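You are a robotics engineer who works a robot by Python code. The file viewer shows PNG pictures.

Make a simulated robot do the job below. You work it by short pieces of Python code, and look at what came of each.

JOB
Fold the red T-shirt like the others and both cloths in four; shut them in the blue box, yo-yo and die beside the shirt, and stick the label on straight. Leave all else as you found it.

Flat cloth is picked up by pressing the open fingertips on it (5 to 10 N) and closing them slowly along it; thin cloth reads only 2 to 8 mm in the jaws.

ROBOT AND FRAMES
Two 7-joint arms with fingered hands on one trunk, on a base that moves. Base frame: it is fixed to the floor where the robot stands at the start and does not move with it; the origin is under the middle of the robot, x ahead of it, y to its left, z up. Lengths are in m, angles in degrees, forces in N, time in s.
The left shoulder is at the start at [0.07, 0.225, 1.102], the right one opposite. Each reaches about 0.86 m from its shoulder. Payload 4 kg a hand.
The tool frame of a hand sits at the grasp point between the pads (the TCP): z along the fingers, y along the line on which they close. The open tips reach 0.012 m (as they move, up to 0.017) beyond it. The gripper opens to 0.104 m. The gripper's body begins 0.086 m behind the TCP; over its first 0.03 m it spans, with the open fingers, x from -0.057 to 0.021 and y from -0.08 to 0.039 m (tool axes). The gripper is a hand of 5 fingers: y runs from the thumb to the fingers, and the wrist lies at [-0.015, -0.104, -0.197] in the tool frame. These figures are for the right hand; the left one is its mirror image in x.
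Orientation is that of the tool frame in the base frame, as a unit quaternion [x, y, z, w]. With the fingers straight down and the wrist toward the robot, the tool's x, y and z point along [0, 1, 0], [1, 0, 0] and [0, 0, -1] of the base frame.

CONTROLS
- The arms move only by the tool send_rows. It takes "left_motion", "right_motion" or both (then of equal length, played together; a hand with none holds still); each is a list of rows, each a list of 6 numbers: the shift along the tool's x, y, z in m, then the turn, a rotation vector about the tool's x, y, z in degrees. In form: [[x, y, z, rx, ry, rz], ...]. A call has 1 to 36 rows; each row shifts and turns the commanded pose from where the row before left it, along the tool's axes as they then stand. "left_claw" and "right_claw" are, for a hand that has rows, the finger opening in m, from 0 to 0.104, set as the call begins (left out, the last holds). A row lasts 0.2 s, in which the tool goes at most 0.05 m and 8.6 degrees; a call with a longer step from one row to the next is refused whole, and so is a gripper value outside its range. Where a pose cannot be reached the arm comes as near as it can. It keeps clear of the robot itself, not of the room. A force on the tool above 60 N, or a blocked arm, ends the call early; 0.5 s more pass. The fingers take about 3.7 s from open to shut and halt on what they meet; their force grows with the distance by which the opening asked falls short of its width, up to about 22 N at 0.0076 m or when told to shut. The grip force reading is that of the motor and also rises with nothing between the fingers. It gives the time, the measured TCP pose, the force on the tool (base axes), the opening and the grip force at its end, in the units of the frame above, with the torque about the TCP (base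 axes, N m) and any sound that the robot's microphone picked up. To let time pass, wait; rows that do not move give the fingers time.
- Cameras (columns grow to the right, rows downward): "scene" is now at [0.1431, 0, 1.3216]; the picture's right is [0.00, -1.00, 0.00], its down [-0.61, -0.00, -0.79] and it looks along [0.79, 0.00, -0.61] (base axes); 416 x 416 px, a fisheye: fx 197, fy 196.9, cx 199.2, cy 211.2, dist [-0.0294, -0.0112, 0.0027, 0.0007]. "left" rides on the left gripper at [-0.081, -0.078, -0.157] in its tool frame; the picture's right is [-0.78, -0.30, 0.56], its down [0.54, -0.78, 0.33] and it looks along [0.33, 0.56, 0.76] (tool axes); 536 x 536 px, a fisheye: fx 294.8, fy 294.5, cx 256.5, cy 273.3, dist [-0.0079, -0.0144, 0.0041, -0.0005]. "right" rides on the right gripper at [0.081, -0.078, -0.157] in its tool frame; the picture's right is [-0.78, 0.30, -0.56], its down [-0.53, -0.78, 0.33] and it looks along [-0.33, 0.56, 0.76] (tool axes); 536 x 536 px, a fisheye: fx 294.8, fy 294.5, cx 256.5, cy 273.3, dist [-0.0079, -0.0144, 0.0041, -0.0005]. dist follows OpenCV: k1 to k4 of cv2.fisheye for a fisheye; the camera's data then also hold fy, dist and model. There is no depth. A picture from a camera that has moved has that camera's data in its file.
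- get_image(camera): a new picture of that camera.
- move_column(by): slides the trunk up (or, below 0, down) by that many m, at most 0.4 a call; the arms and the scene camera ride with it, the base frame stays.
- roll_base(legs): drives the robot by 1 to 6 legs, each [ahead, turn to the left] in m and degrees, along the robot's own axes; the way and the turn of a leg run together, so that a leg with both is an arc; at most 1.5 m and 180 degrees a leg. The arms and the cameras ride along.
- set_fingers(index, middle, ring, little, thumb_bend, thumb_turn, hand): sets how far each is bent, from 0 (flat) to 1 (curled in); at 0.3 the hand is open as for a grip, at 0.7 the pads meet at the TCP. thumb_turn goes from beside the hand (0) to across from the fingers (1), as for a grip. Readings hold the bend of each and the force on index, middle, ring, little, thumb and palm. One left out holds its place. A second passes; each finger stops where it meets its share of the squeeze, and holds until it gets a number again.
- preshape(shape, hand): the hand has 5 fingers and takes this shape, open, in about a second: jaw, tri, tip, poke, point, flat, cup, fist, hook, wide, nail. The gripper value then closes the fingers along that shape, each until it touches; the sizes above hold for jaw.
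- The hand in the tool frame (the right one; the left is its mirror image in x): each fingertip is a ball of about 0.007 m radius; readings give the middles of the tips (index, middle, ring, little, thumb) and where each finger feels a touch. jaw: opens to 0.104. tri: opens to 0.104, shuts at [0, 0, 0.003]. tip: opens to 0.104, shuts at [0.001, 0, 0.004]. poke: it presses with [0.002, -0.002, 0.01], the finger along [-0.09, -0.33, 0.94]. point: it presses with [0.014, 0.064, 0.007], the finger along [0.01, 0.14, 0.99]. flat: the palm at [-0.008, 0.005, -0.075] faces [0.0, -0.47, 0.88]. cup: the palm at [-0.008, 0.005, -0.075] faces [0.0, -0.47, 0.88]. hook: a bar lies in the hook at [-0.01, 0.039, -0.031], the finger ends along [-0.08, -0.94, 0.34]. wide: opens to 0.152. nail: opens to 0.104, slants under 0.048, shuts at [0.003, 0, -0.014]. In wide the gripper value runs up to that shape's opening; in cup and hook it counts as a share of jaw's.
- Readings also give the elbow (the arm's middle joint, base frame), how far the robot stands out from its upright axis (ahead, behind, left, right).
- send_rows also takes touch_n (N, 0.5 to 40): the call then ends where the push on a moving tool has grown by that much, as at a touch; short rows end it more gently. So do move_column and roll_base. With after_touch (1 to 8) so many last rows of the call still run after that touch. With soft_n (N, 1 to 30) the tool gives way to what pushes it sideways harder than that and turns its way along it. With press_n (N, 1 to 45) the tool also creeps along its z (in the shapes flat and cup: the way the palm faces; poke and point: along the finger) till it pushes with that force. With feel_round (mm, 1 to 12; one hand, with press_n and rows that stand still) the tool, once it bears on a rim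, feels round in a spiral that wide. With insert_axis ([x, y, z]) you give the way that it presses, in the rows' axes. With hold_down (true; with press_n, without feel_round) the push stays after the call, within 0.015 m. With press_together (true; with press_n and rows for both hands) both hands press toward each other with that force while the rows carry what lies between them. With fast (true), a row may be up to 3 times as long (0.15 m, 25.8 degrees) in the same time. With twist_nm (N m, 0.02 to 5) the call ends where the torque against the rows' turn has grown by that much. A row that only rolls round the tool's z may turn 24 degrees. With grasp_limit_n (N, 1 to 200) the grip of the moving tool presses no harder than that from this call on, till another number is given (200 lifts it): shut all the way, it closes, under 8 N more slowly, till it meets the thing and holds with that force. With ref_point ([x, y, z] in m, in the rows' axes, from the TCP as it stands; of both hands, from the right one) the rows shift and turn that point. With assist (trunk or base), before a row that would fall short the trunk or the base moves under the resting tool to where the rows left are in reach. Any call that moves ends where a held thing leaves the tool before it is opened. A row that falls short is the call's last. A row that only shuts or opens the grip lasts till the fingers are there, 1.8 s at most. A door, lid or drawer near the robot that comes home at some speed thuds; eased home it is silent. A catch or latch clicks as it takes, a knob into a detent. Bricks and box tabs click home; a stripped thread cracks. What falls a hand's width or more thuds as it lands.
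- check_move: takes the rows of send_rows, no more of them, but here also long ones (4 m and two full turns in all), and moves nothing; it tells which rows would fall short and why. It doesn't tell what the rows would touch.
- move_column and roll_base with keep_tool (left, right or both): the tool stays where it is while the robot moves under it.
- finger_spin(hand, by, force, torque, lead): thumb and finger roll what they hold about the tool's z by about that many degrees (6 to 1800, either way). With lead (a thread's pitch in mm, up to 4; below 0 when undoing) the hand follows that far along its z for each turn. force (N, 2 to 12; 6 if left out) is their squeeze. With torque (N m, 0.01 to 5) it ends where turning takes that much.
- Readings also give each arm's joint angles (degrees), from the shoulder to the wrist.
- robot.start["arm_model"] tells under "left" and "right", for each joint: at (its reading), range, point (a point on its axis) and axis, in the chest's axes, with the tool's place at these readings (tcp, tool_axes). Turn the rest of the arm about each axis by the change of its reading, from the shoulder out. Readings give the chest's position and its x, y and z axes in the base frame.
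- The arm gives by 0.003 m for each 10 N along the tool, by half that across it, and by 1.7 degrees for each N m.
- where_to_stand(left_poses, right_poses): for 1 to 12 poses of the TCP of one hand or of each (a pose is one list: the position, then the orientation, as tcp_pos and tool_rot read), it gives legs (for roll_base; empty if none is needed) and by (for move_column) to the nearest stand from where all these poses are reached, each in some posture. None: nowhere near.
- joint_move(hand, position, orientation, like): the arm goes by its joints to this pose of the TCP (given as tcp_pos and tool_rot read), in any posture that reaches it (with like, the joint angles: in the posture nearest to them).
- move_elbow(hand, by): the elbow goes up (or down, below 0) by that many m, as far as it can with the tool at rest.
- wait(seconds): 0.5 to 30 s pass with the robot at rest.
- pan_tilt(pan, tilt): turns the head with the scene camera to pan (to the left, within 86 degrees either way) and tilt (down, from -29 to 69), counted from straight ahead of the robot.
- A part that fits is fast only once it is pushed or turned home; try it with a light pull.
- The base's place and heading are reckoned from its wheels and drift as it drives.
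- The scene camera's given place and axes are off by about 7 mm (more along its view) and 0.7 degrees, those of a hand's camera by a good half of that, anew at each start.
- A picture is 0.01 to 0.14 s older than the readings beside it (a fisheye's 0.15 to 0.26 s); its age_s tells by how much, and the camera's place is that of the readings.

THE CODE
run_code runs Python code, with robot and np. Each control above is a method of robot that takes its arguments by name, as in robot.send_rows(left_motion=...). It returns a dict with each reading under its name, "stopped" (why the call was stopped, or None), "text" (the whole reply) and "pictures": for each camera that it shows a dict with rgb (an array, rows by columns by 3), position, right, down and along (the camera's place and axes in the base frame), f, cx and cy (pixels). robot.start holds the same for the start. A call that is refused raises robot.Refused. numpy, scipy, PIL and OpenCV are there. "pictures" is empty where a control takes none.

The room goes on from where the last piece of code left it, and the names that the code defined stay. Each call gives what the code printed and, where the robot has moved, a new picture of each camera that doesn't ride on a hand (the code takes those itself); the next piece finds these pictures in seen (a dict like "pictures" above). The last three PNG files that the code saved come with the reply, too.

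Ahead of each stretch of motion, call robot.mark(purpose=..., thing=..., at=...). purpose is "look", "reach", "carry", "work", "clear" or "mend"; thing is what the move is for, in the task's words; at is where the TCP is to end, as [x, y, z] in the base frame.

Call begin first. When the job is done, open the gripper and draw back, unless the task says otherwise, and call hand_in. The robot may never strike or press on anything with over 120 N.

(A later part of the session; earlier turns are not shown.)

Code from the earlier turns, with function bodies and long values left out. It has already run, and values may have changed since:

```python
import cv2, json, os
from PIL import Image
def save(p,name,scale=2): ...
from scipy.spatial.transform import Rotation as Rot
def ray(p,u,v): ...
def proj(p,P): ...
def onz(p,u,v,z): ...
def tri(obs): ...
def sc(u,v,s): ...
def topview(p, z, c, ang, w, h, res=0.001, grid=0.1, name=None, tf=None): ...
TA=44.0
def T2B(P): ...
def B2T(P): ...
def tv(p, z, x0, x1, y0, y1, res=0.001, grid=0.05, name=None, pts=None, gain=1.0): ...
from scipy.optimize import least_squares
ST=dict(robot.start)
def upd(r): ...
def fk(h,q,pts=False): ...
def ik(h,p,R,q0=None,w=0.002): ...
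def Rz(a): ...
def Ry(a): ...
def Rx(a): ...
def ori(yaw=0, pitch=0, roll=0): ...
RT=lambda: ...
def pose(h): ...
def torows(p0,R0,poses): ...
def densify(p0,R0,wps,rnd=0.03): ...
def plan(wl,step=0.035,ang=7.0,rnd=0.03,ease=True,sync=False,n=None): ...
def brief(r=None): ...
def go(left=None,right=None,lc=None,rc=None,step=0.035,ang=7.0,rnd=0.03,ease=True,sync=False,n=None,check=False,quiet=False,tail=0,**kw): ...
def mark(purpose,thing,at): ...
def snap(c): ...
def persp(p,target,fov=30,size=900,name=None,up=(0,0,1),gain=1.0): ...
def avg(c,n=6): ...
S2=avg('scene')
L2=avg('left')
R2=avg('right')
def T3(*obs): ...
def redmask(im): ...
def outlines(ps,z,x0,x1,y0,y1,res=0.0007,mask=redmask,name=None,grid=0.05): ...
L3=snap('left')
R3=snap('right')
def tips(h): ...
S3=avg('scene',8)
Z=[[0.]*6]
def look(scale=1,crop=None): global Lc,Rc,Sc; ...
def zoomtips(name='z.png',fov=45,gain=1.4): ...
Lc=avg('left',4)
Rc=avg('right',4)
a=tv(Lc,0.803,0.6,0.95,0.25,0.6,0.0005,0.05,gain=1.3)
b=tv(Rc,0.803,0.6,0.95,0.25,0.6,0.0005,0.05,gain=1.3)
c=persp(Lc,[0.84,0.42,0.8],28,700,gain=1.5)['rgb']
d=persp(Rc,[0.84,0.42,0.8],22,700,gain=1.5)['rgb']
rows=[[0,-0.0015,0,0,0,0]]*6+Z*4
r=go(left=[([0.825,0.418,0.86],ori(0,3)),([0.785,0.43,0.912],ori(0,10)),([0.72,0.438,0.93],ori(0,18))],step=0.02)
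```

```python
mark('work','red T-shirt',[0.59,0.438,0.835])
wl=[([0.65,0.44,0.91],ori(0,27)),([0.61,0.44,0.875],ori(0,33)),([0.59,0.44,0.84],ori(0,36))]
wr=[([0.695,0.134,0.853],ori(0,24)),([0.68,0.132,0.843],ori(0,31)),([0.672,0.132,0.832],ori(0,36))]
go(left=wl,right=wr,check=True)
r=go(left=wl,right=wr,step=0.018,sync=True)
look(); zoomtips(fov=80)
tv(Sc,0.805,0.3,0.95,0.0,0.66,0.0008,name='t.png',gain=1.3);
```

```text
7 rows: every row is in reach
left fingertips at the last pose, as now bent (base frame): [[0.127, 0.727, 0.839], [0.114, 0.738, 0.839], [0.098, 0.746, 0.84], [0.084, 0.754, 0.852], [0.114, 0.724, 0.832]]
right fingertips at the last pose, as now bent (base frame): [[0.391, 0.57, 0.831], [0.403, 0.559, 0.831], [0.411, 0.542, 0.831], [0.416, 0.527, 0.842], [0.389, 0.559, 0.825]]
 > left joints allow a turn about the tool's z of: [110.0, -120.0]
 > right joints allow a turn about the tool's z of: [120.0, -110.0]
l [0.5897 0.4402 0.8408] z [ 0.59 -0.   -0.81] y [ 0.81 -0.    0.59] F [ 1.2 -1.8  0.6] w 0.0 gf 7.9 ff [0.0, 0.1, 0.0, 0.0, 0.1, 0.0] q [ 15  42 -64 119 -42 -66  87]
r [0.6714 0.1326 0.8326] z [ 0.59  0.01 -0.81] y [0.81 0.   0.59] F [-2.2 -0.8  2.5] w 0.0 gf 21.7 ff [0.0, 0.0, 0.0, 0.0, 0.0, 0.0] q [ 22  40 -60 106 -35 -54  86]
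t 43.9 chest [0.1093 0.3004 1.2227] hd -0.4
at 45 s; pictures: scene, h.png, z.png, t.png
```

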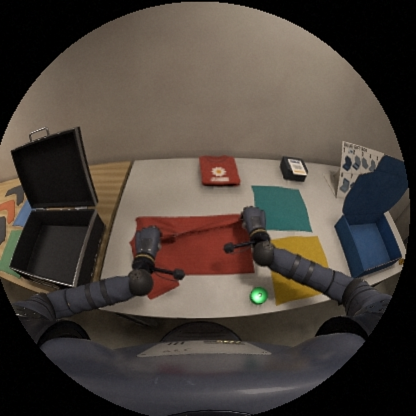

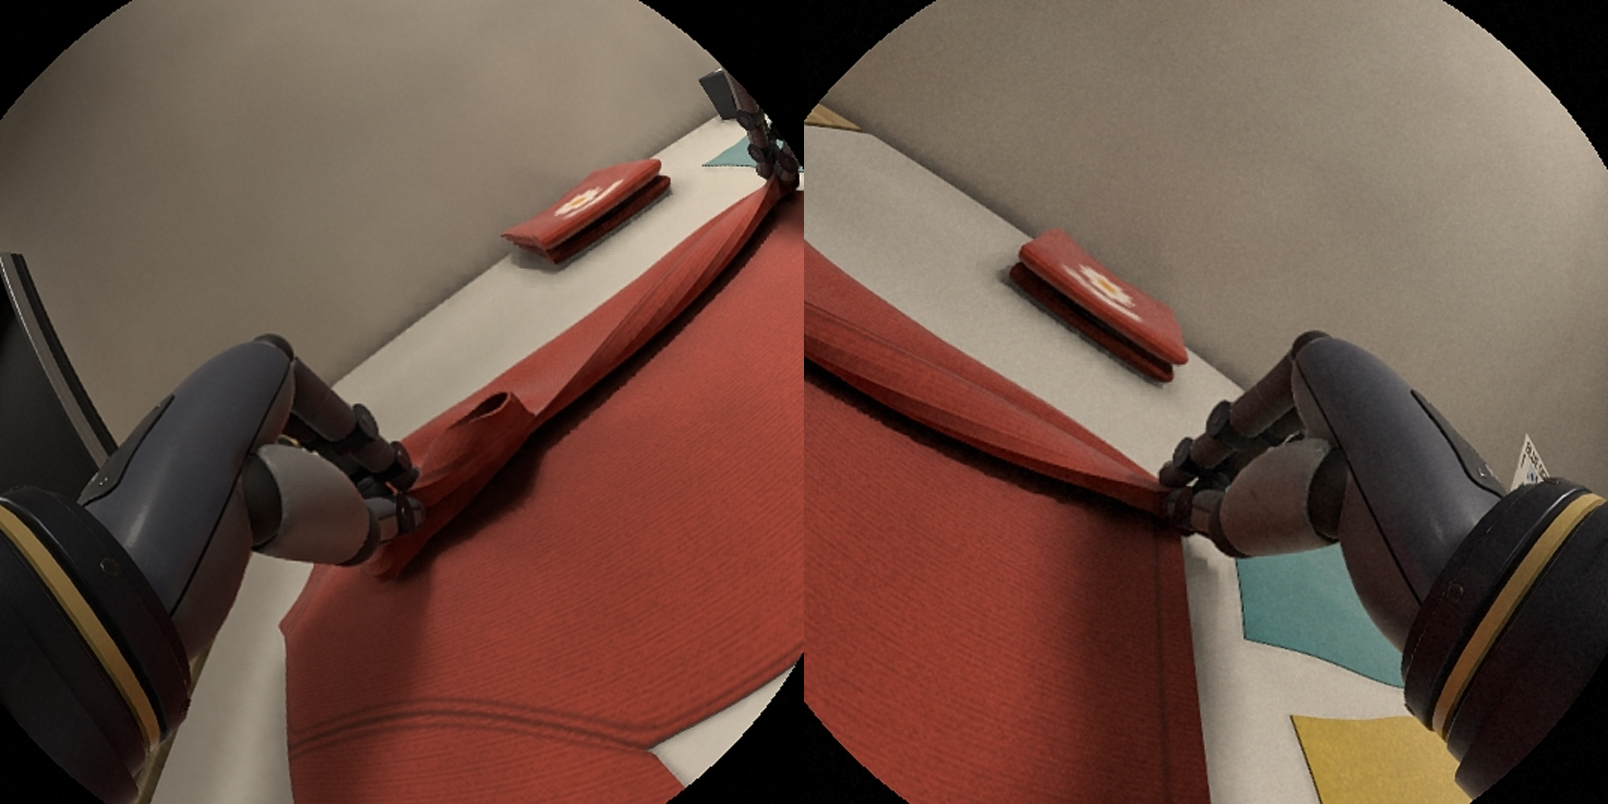

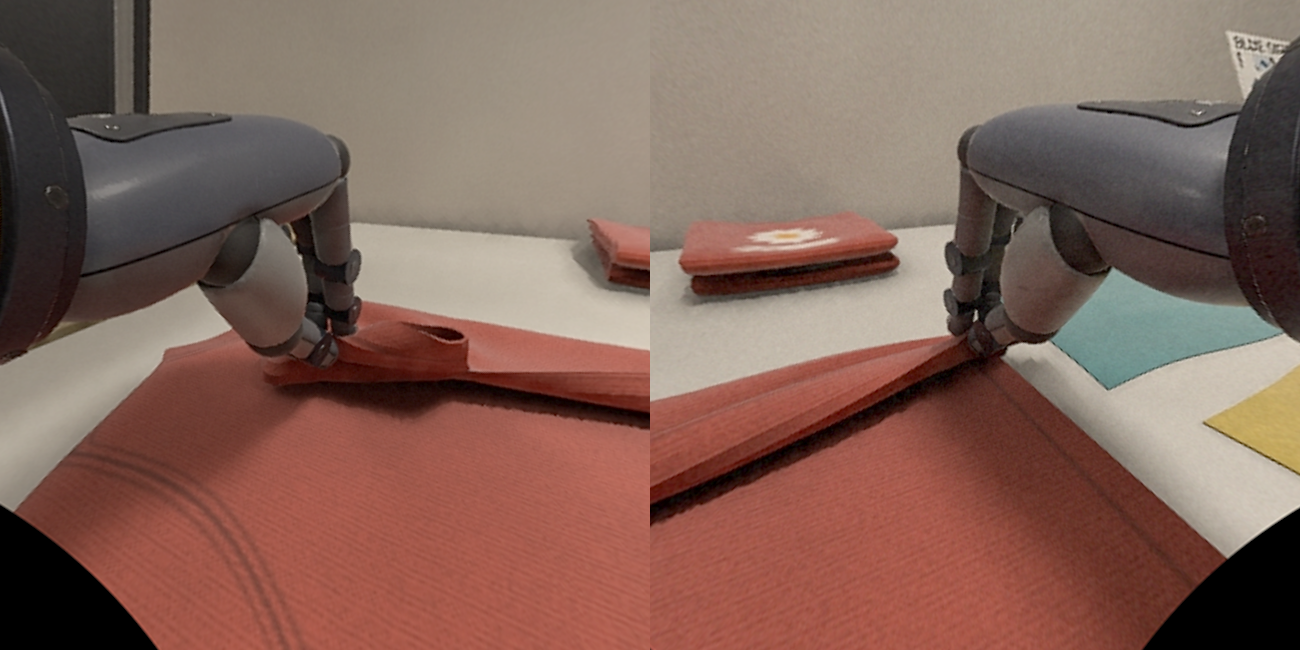

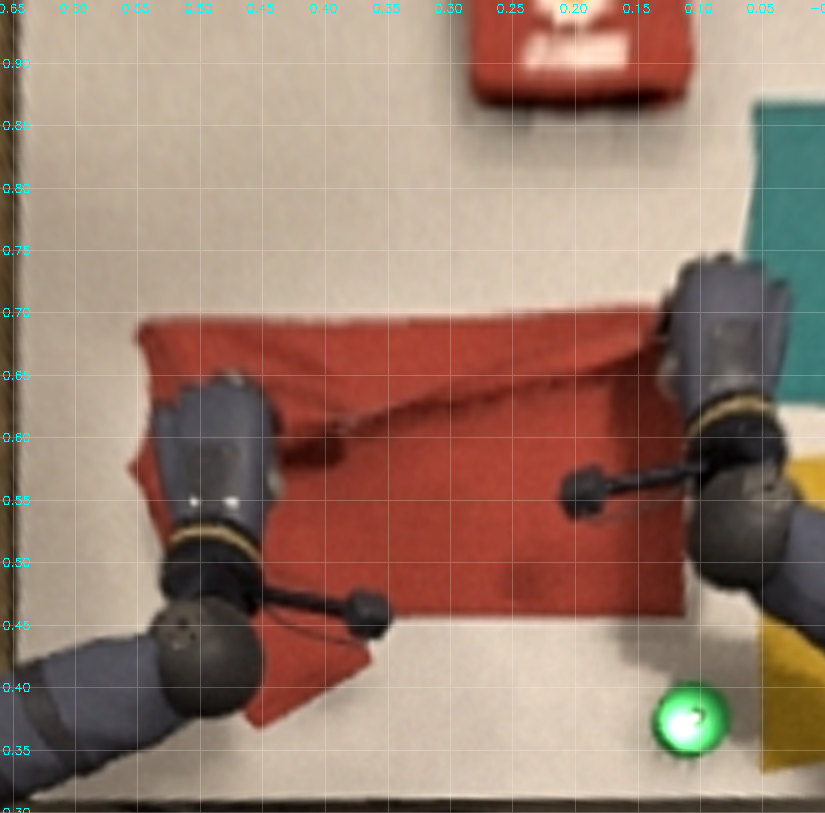

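```python
from scipy.ndimage import map_coordinates, gaussian_filter1d
CAL={'scene':np.zeros(6),'left':np.zeros(6),'right':np.zeros(6)}
def corr(p,th):
    M=np.stack([p['right'],p['down'],p['along']],1); M2=M@Rot.from_rotvec(th[3:]).as_matrix()
    q=dict(p); q['position']=p['position']+M@th[:3]; q['right'],q['down'],q['along']=M2.T; return q
def tealmask(im):
    f=im.astype(float); return ((f[...,1]>1.35*f[...,0])&(f[...,1]>f[...,2]*0.9)&(f[...,1]>40)).astype(np.uint8)
def yelmask(im):
    f=im.astype(float); return ((f[...,1]>2.0*f[...,2])&(f[...,1]>0.6*f[...,0])&(f[...,0]>70)).astype(np.uint8)
zc=0.802; res=0.001
base=tv(S2,zc,0.3,0.92,-0.3,0.62,res,0)
samples=[]
for mk,ch in((redmask,1),(tealmask,0),(yelmask,2)):
    cs,_=cv2.findContours(mk(base),cv2.RETR_EXTERNAL,cv2.CHAIN_APPROX_NONE); c=max(cs,key=len)[:,0,:].astype(float)
    c=gaussian_filter1d(c,4,axis=0,mode='wrap'); n=len(c)
    for i in range(0,n,10):
        a,b=c[i]-c[i-15],c[(i+15)%n]-c[i]
        if a@b/np.linalg.norm(a)/np.linalg.norm(b)<0.985: continue
        t=(a+b)/np.linalg.norm(a+b)
        P=np.array([0.92-c[i,1]*res,0.62-c[i,0]*res,zc]); N=np.array([t[0],-t[1],0.])
        if mk(base)[int(np.clip(c[i,1]-N[0]*8,0,base.shape[0]-1)),int(np.clip(c[i,0]-N[1]*8,0,base.shape[1]-1))]: N=-N
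        samples.append((P,N,mk,ch))
print(len(samples))
ss=np.arange(-0.02,0.0201,0.0005)
obs=[]
for cam,p in(('scene',S2),('left',L2),('right',R2),('left',L3),('right',R3),('scene',S3)):
    k=0
    for i,(P,N,mk,ch) in enumerate(samples):
        m=proj(p,T2B(P+ss[:,None]*N))
        if m.min()<3 or m.max()>p['rgb'].shape[0]-4: continue
        pr=np.stack([map_coordinates(p['rgb'][...,j].astype(float),m.T[::-1],order=1) for j in range(3)],1)
        if not mk(pr[None,:10])[0].all(): continue
        o=pr[-8:].mean(0)
        if o.min()<85 or o.max()/o.min()>1.35: continue
        g=gaussian_filter1d(pr[:,ch],3,order=1); j=np.argmax(g)
        if j<8 or j>len(ss)-9: continue
        w=np.clip(g-0.5*g[j],0,None); w[:max(0,j-8)]=0; w[j+9:]=0
        s=(w*ss).sum()/w.sum(); uv=proj(p,T2B(P+s*N)); mmpx=0.001/np.linalg.norm(proj(p,T2B(P+(s+0.001)*N))-uv)
        obs.append((cam,p,i,uv,mmpx)); k+=1
    print(cam,k)
def resid(x):
    th={'scene':x[0:6],'left':x[6:12],'right':x[12:18]}; d=np.zeros(len(obs)); cache={}
    for k,(cam,p,i,uv,mmpx) in enumerate(obs):
        if id(p) not in cache: cache[id(p)]=corr(p,th[cam])
        d[k]=(B2T(onz(cache[id(p)],*uv,zc))-samples[i][0])@samples[i][1]
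    idx=np.array([o[2] for o in obs]); w=1/(0.25*np.array([o[4] for o in obs])+0.0003)
    mean=np.bincount(idx,d*w*w)/np.maximum(np.bincount(idx,w*w),1e-9)
    pri=np.r_[x[0:3]/0.005,x[3:6]/np.radians(0.5),x[6:9]/0.0025,x[9:12]/np.radians(0.27),x[12:15]/0.0025,x[15:18]/np.radians(0.27)]
    return np.r_[(d-mean[idx])*w*0.4,pri]
s=least_squares(resid,np.zeros(18),loss='soft_l1',x_scale=0.005)
print(np.std(resid(np.zeros(18))[:-18])/0.4,np.std(resid(s.x)[:-18])/0.4)
for i,c in enumerate(('scene','left','right')):
    CAL[c]=s.x[6*i:6*i+6]; print(c,CAL[c][:3]*1000,np.degrees(CAL[c][3:]))
_snap=lambda c: robot.get_image(camera=c)['pictures'][c]
def snap(c): return corr(_snap(c),CAL[c])
outlines([corr(S2,CAL['scene']),corr(L2,CAL['left']),corr(R2,CAL['right'])],zc,0.3,0.95,0.0,0.66,0.0007,name='t.png');
Sc=avg('scene'); tv(Sc,0.808,0.3,0.8,0.0,0.66,0.0006,name='t2.png',gain=1.3);
```

```text
288
scene 285
left 124
right 221
left 13
right 45
scene 222
2.946095654749582 0.5704384830136904
scene [-1.7638  3.5991  9.9707] [0.8282 0.2442 0.3367]
left [ 2.0496 -1.8098  0.1578] [ 0.2483 -0.2101  0.3042]
right [-1.0604 -0.5512 -2.0148] [-0.0754  0.3479 -0.1039]
at 45 s; pictures: t.png, t2.png
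```

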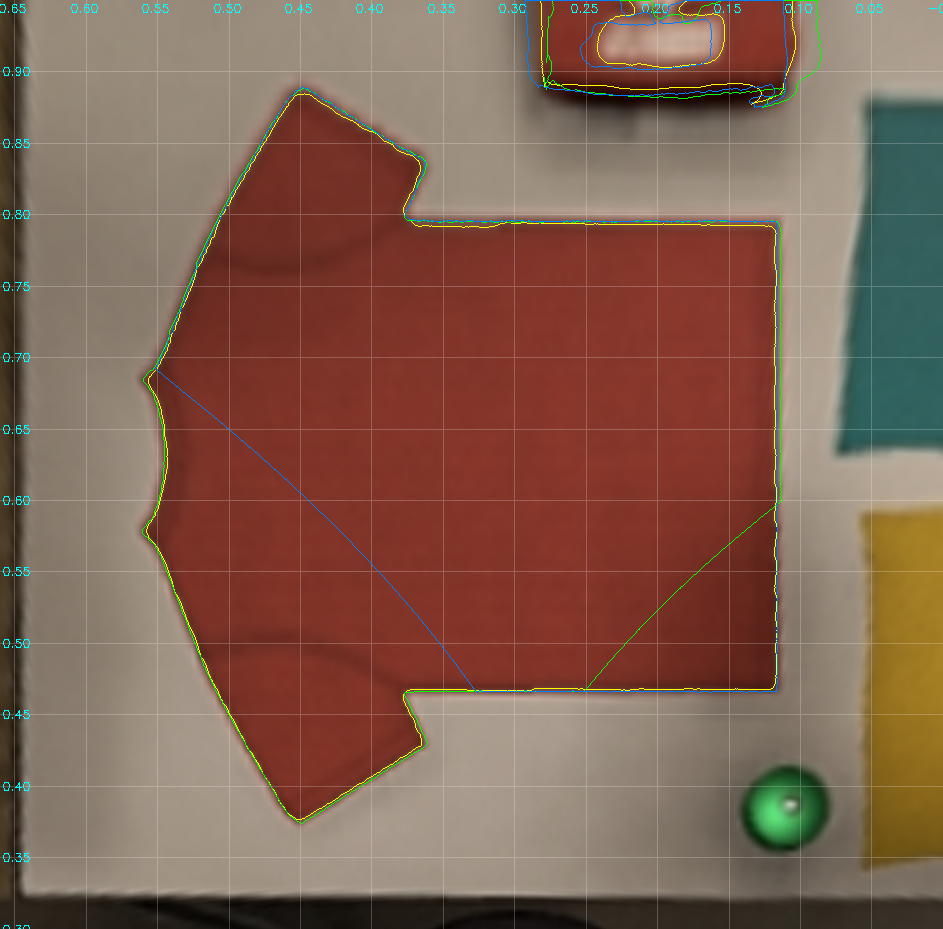

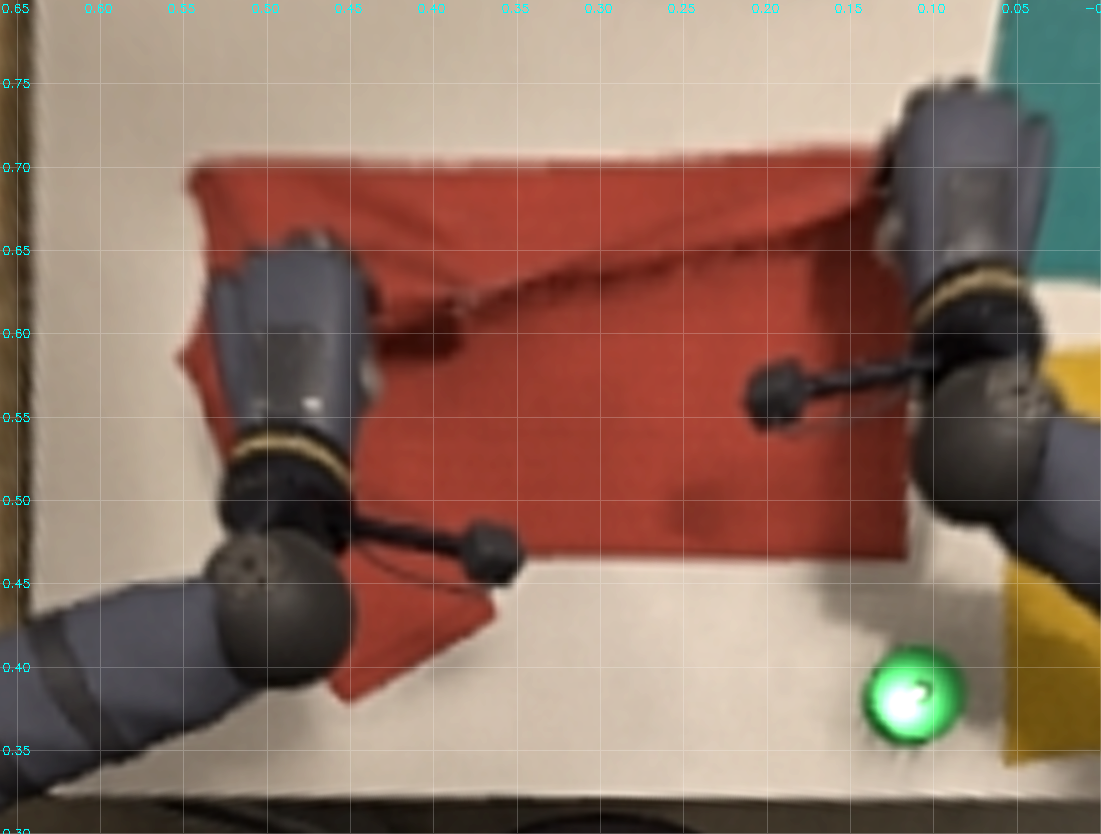

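```python
r=go(left=[([0.612,0.44,0.842],ori(0,36)),([0.612,0.44,0.83],ori(0,36))],right=[([0.676,0.132,0.832],ori(0,36)),([0.676,0.132,0.826],ori(0,36))],step=0.012,rnd=0.008)
look(); zoomtips(fov=80)
Sc=avg('scene',3); tv(Sc,0.808,0.3,0.8,0.0,0.66,0.0006,name='t2.png',gain=1.3);
```

```text
> left joints allow a turn about the tool's z of: [110.0, -110.0]
 > right joints allow a turn about the tool's z of: [120.0, -110.0]
l [0.6118 0.4402 0.8296] z [ 0.58 -0.   -0.81] y [ 0.81 -0.    0.58] F [-1.4 -2.   0.3] w 0.0 gf 8.1 ff [0.0, 0.1, 0.0, 0.1, 0.0, 0.0] q [ 17  41 -64 115 -41 -64  88]
r [0.676  0.1322 0.8257] z [ 0.59  0.   -0.81] y [0.81 0.   0.59] F [-1.  -0.9  2.2] w 0.0 gf 21.6 ff [0.1, 0.1, 0.0, 0.0, 0.0, 0.1] q [ 23  40 -61 105 -36 -54  88]
t 46.4 chest [0.109  0.3002 1.2217] hd -0.4
at 47 s; pictures: scene, h.png, z.png, t2.png
```

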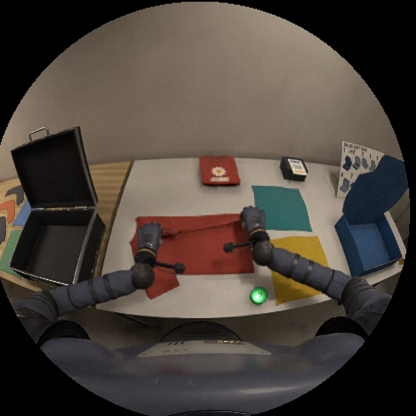

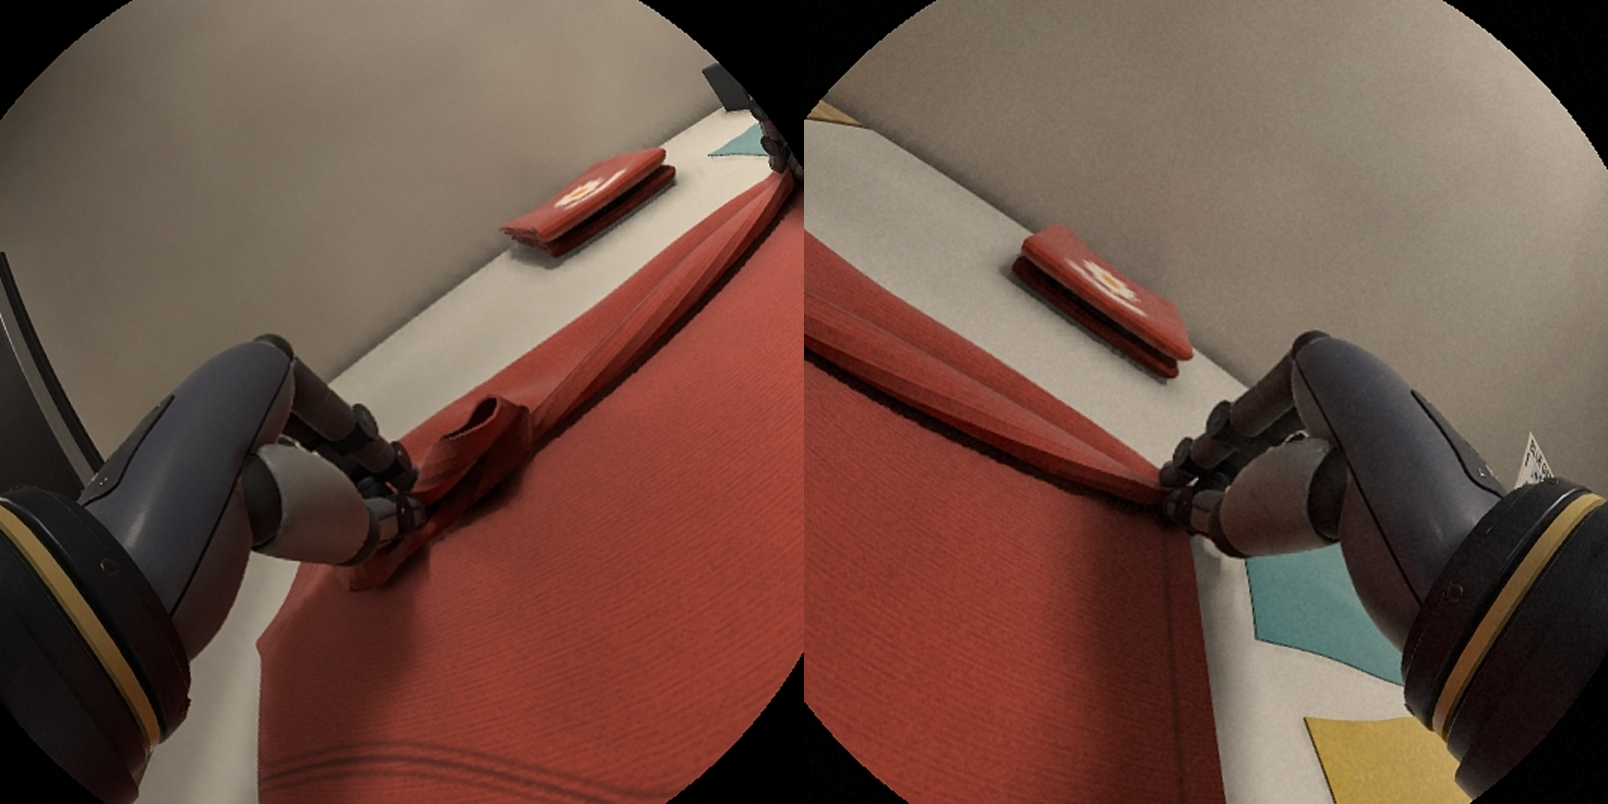

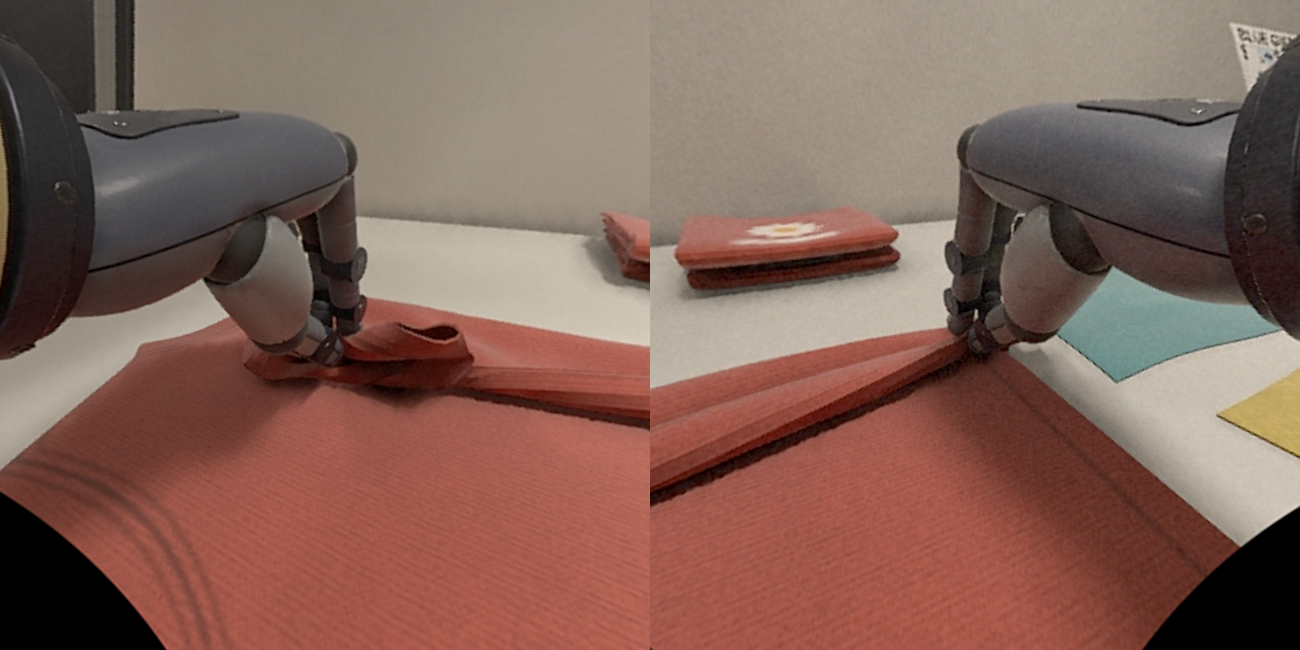

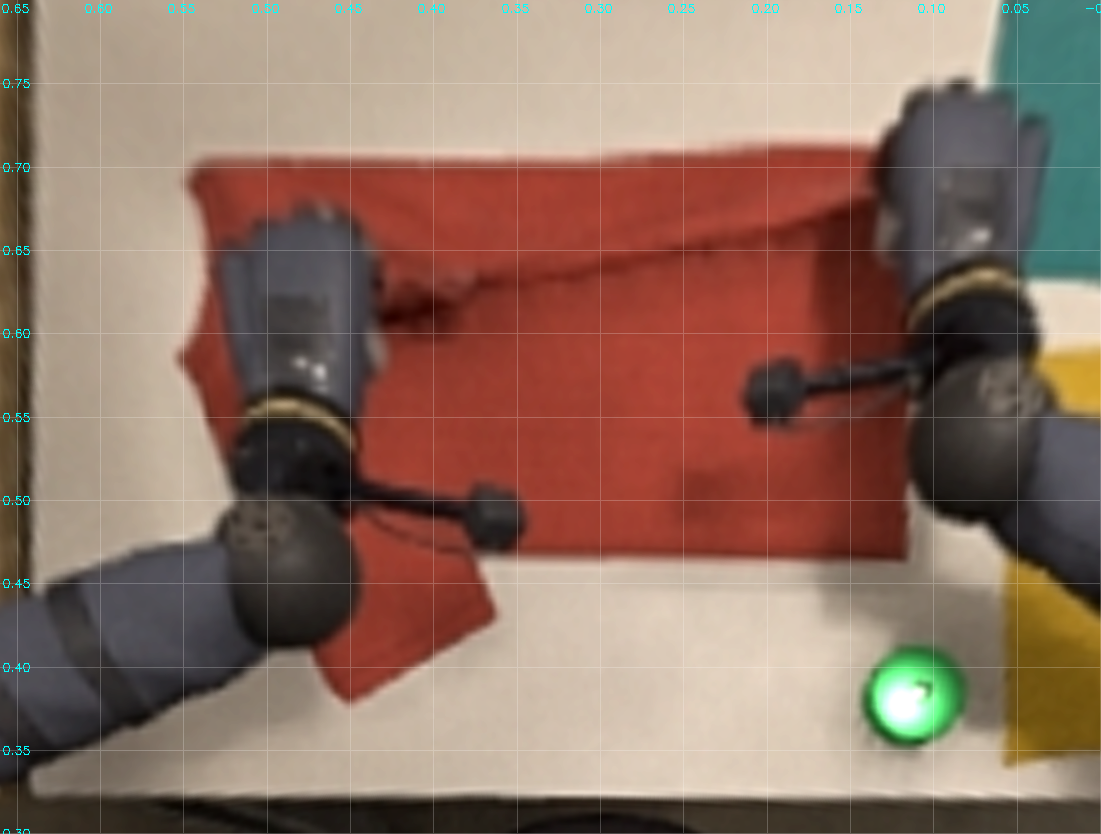

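```python
r=go(left=[([0.592,0.44,0.828],ori(0,36))],right=[([0.672,0.132,0.827],ori(0,36))],step=0.012,quiet=True)
mark('clear','red T-shirt',[0.585,0.44,0.83])
r=go(left=[([0.587,0.44,0.831],ori(0,30))],right=[([0.667,0.132,0.829],ori(0,30))],n=6,lc=0.03,rc=0.03)
look(); zoomtips(fov=80)
```

```text
> left joints allow a turn about the tool's z of: [110.0, -110.0]
 > right joints allow a turn about the tool's z of: [130.0, -100.0]
l [0.5867 0.4398 0.8307] z [ 0.5   0.   -0.87] y [ 0.87 -0.    0.5 ] F [-0.3 -0.6 -0.3] w 0.029 gf 0.0 ff [0.0, 0.1, 0.0, 0.0, 0.1, 0.0] q [ 16  42 -64 120 -33 -67  82]
r [0.6677 0.1314 0.8289] z [ 0.49 -0.   -0.87] y [0.87 0.   0.49] F [-1.1 -0.   0.9] w 0.0307 gf 0.0 ff [0.0, 0.0, 0.0, 0.1, 0.1, 0.0] q [ 25  41 -61 108 -24 -57  80]
t 49.2 chest [0.1093 0.3004 1.2217] hd -0.4
at 49 s; pictures: scene, h.png, z.png
```

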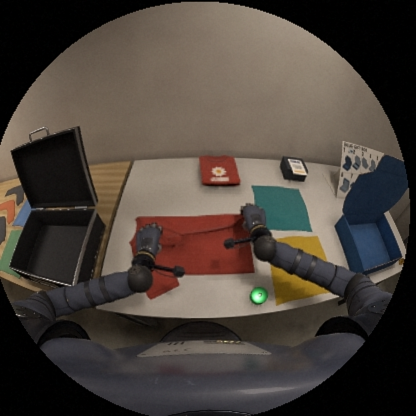

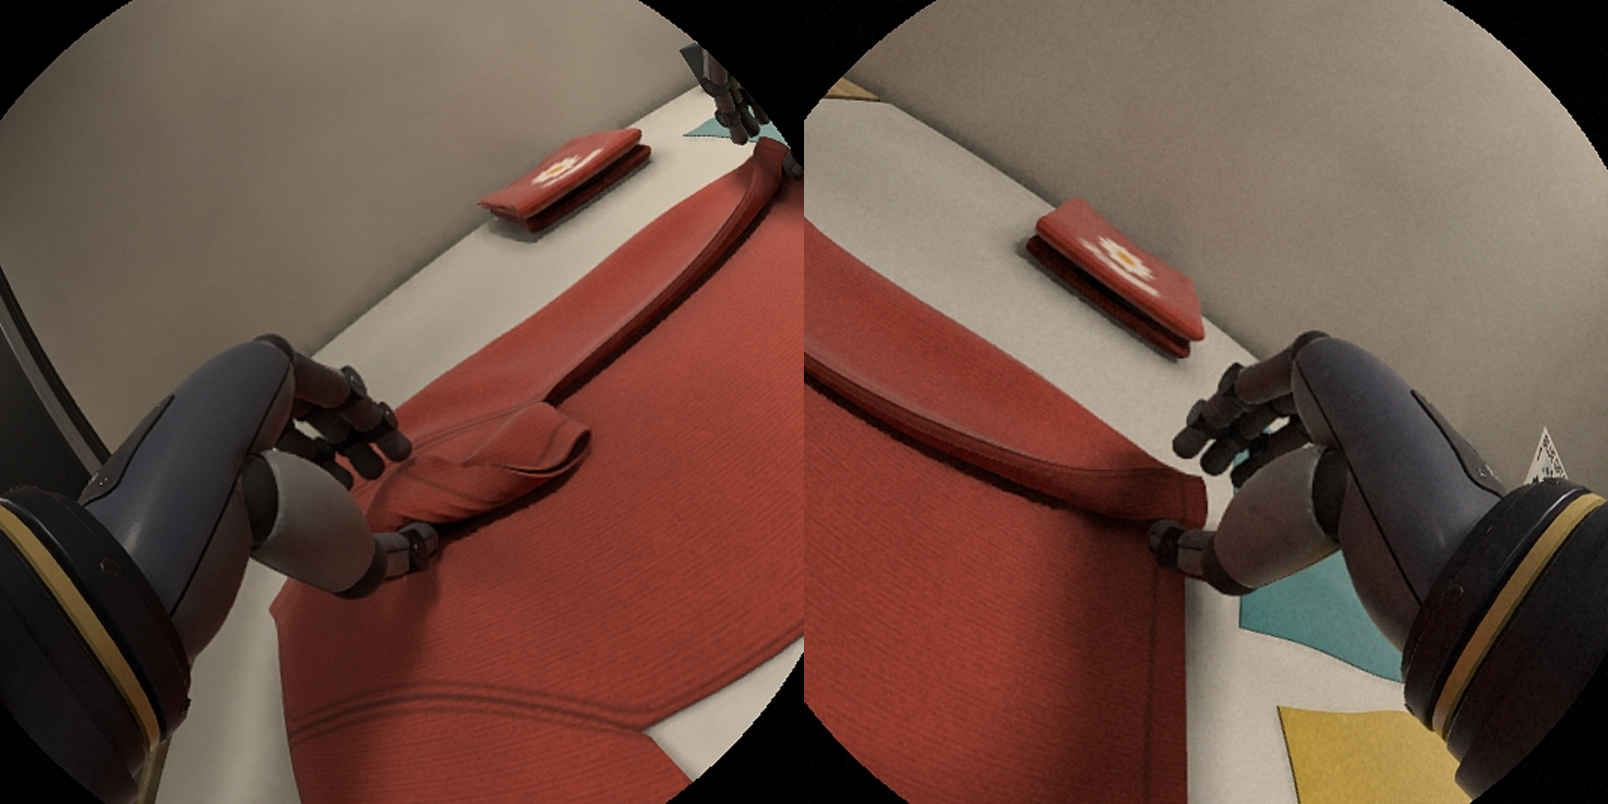

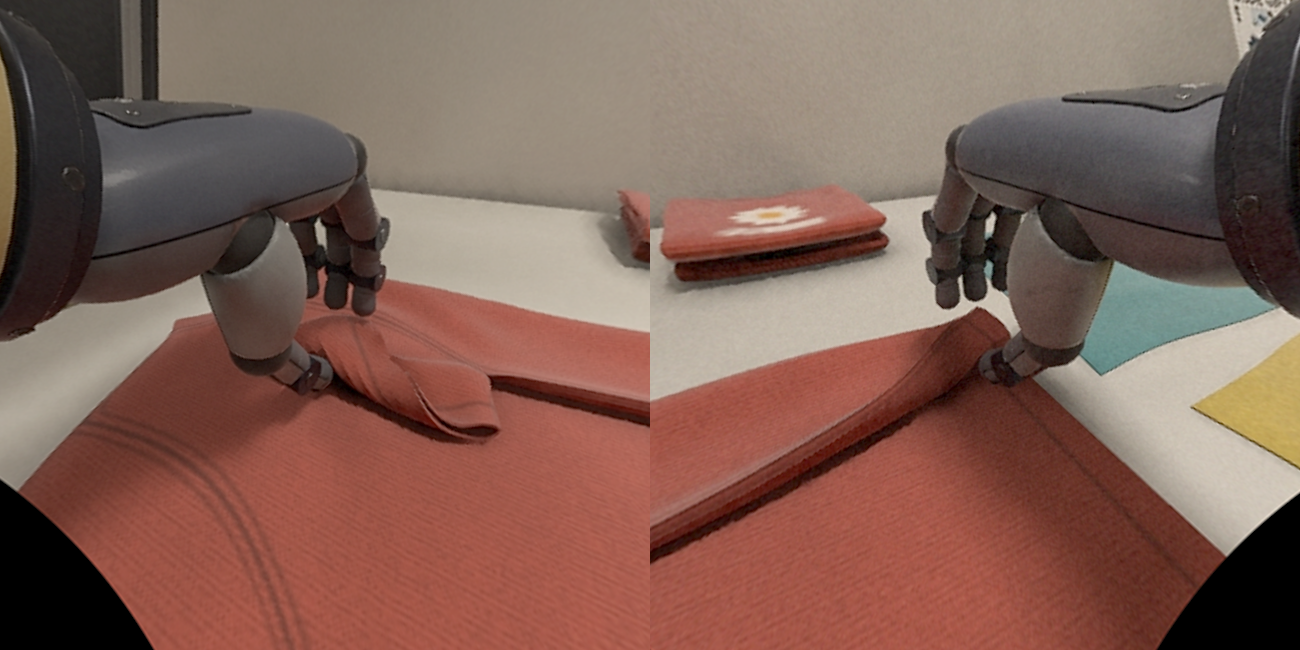

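```python
mark('work','red T-shirt',[0.51,0.44,0.83])
wl=[([0.565,0.443,0.828],ori(0,12)),([0.515,0.445,0.829],ori(0,4)),([0.49,0.45,0.90],ori(0,0))]
wr=[([0.645,0.13,0.828],ori(0,12)),([0.60,0.13,0.828],ori(0,4)),([0.56,0.125,0.90],ori(0,0))]
r=go(left=wl,right=wr,step=0.018,sync=True,rnd=0.02)
look(); 
Sc=avg('scene',3); tv(Sc,0.808,0.3,0.8,0.0,0.66,0.0006,name='t2.png',gain=1.3);
```

```text
> left joints allow a turn about the tool's z of: [270.0, -20.0]
 > right joints allow a turn about the tool's z of: [90.0, -240.0]
l [0.49   0.4508 0.8999] z [ 0. -0. -1.] y [ 1. -0.  0.] F [ 1.3 -1.3 -0.5] w 0.029 gf 0.0 ff [0.0, 0.0, 0.0, 0.0, 0.1, 0.1] q [ 27  47 -56 142  15 -96  68]
r [0.5586 0.1256 0.8997] z [ 0.    0.01 -1.  ] y [ 1. -0.  0.] F [ 0.3  0.3 -0.9] w 0.0307 gf 0.1 ff [0.0, 0.0, 0.0, 0.0, 0.1, 0.0] q [ 37  50 -57 130  24 -86  65]
t 52.0 chest [0.1093 0.3003 1.2219] hd -0.4
at 52 s; pictures: scene, h.png, t2.png
```

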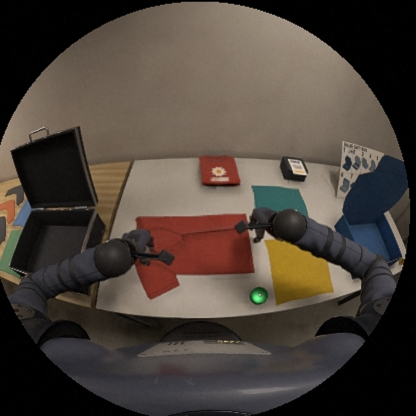

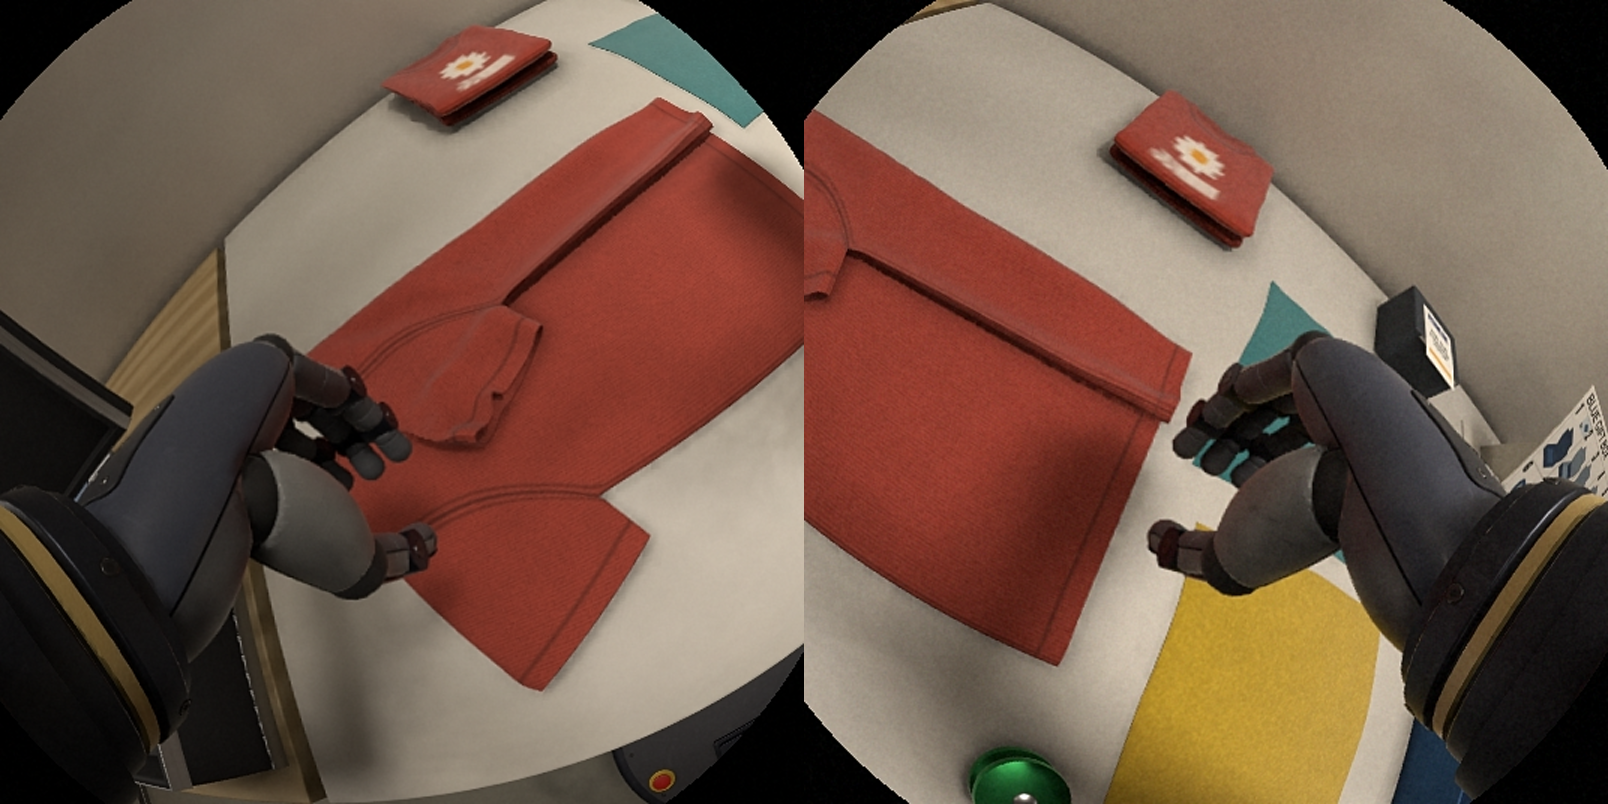

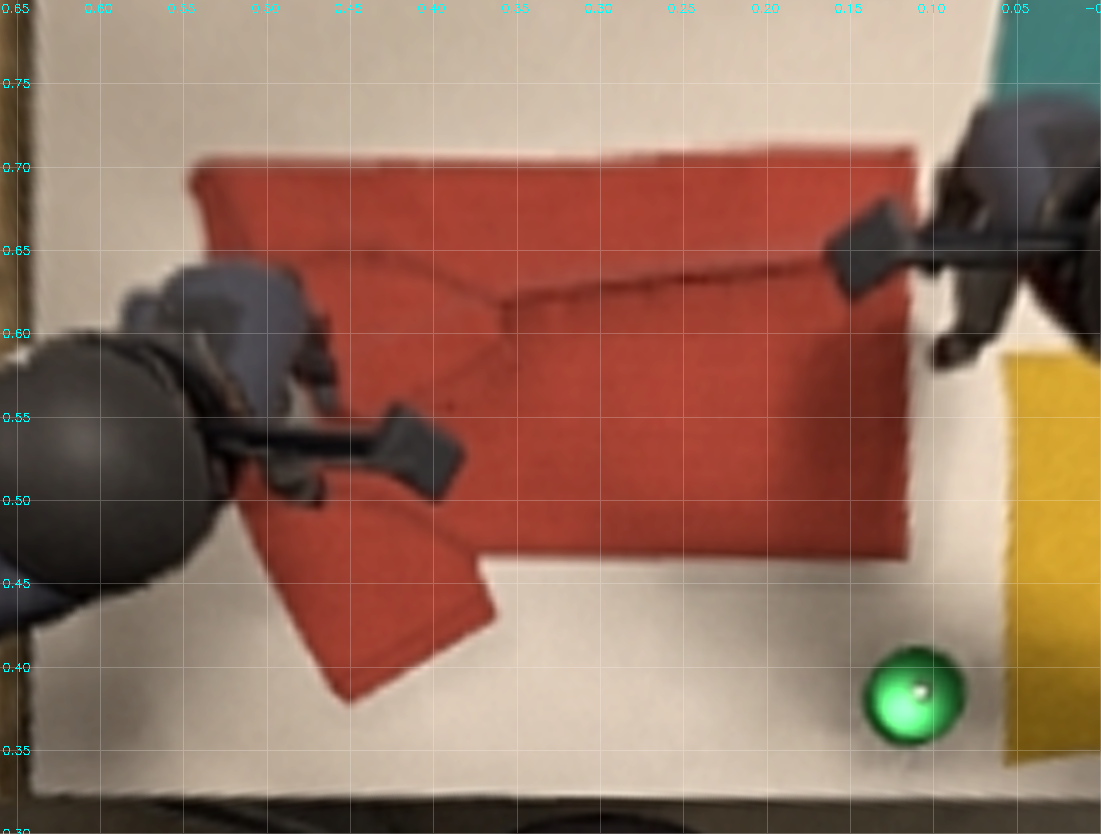

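```python
def ikT(h,p,R,q0=None,dz=0,dxy=(0,0)):
    c=B2T(np.array(ST['chest position']))+[dxy[0],dxy[1],dz]; Rh=Rz(ST['robot x, y, heading'][2]-TA)
    q,e,a=ik(h,Rh.T@(np.array(p)-c),Rh.T@R,q0); return np.round(q).astype(int),round(e,4),round(a,1)
for dz in(0,0.05):
  for h,p,R in[('left',[0.405,0.447,0.813],ori(0)),('left',[0.405,0.447,0.85],ori(0)),('left',[0.405,0.447,0.813],ori(-25,0)),('left',[0.45,0.447,0.88],ori(-15,-8)),('left',[0.535,0.447,0.90],ori(0,-18)),('left',[0.635,0.447,0.835],ori(0,-30)),('right',[0.486,0.135,0.813],ori(0)),('right',[0.575,0.135,0.83],ori(0,-30))]:
    print(dz,h,p,ikT(h,p,R,dz=dz))
go(left=[([0.42,0.447,0.87],ori(-20)),([0.405,0.445,0.815],ori(-20))],right=[([0.49,0.135,0.86],ori(0)),([0.486,0.135,0.815],ori(0))],check=True)
Lc=avg('left',3); Rc=avg('right',3)
a=tv(Lc,0.802,0.35,0.75,0.25,0.6,0.0005,0.05,gain=1.2); b=tv(Rc,0.802,0.35,0.75,0.03,0.38,0.0005,0.05,gain=1.2)
Image.fromarray(np.hstack([a[:800,:700],b[:800,:700]])).save('t.png')
```

```text
0 left [0.405, 0.447, 0.813] (array([-16,  36, -41, 141, -15, -82,  53]), np.float64(0.0), np.float64(0.0))
0 left [0.405, 0.447, 0.85] (array([-26,   9, -25, 142, -20, -83,  23]), np.float64(0.0232), np.float64(2.4))
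0 left [0.405, 0.447, 0.813] (array([  5,  58, -59, 141,   1, -65,  53]), np.float64(0.0), np.float64(0.0))
0 left [0.45, 0.447, 0.88] (array([ 48,  56, -80, 142,  29, -82,  70]), np.float64(0.0023), np.float64(0.5))
0 left [0.535, 0.447, 0.9] (array([ 74,  48, -92, 124,  55, -80,  79]), np.float64(0.0), np.float64(0.0))
0 left [0.635, 0.447, 0.835] (array([ 69,  35, -88,  86,  67, -75,  55]), np.float64(0.0), np.float64(0.0))
0 right [0.486, 0.135, 0.813] (array([ 13,  47, -55, 132,   3, -80,  66]), np.float64(0.0), np.float64(0.0))
0 right [0.575, 0.135, 0.83] (array([ 66,  42, -89, 100,  64, -76,  61]), np.float64(0.0), np.float64(0.0))
0.05 left [0.405, 0.447, 0.813] (array([-12,  41, -49, 133, -17, -75,  64]), np.float64(0.0), np.float64(0.0))
0.05 left [0.405, 0.447, 0.85] (array([-15,  38, -43, 139, -16, -80,  57]), np.float64(0.0), np.float64(0.0))
0.05 left [0.405, 0.447, 0.813] (array([  1,  55, -60, 132,  -4, -57,  54]), np.float64(0.0), np.float64(0.0))
0.05 left [0.45, 0.447, 0.88] (array([ 33,  54, -73, 137,  19, -78,  65]), np.float64(0.0), np.float64(0.0))
0.05 left [0.535, 0.447, 0.9] (array([ 63,  47, -88, 120,  46, -79,  77]), np.float64(0.0), np.float64(0.0))
0.05 left [0.635, 0.447, 0.835] (array([ 61,  32, -84,  81,  62, -73,  52]), np.float64(0.0), np.float64(0.0))
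0.05 right [0.486, 0.135, 0.813] (array([  2,  41, -48, 124,  -3, -72,  60]), np.float64(0.0), np.float64(0.0))
0.05 right [0.575, 0.135, 0.83] (array([ 58,  39, -85,  95,  58, -73,  58]), np.float64(0.0), np.float64(0.0))
7 rows: left hand would fall short: row 2, 3, 4 (row 2: joint 4 at its end (1 is at the shoulder); short by 0.011 m and 3.0 degrees; another posture of the arm reaches the last pose; with assist the robot looks for a place from which the rows are in reach)
left fingertips at the last pose, as now bent (base frame): [[0.005, 0.605, 0.811], [-0.002, 0.62, 0.811], [-0.009, 0.636, 0.814], [-0.012, 0.65, 0.827], [-0.039, 0.592, 0.812]]
right fingertips at the last pose, as now bent (base frame): [[0.268, 0.454, 0.811], [0.28, 0.442, 0.811], [0.292, 0.429, 0.815], [0.305, 0.421, 0.827], [0.24, 0.418, 0.812]]
at 52 s; pictures: scene, t.png
```

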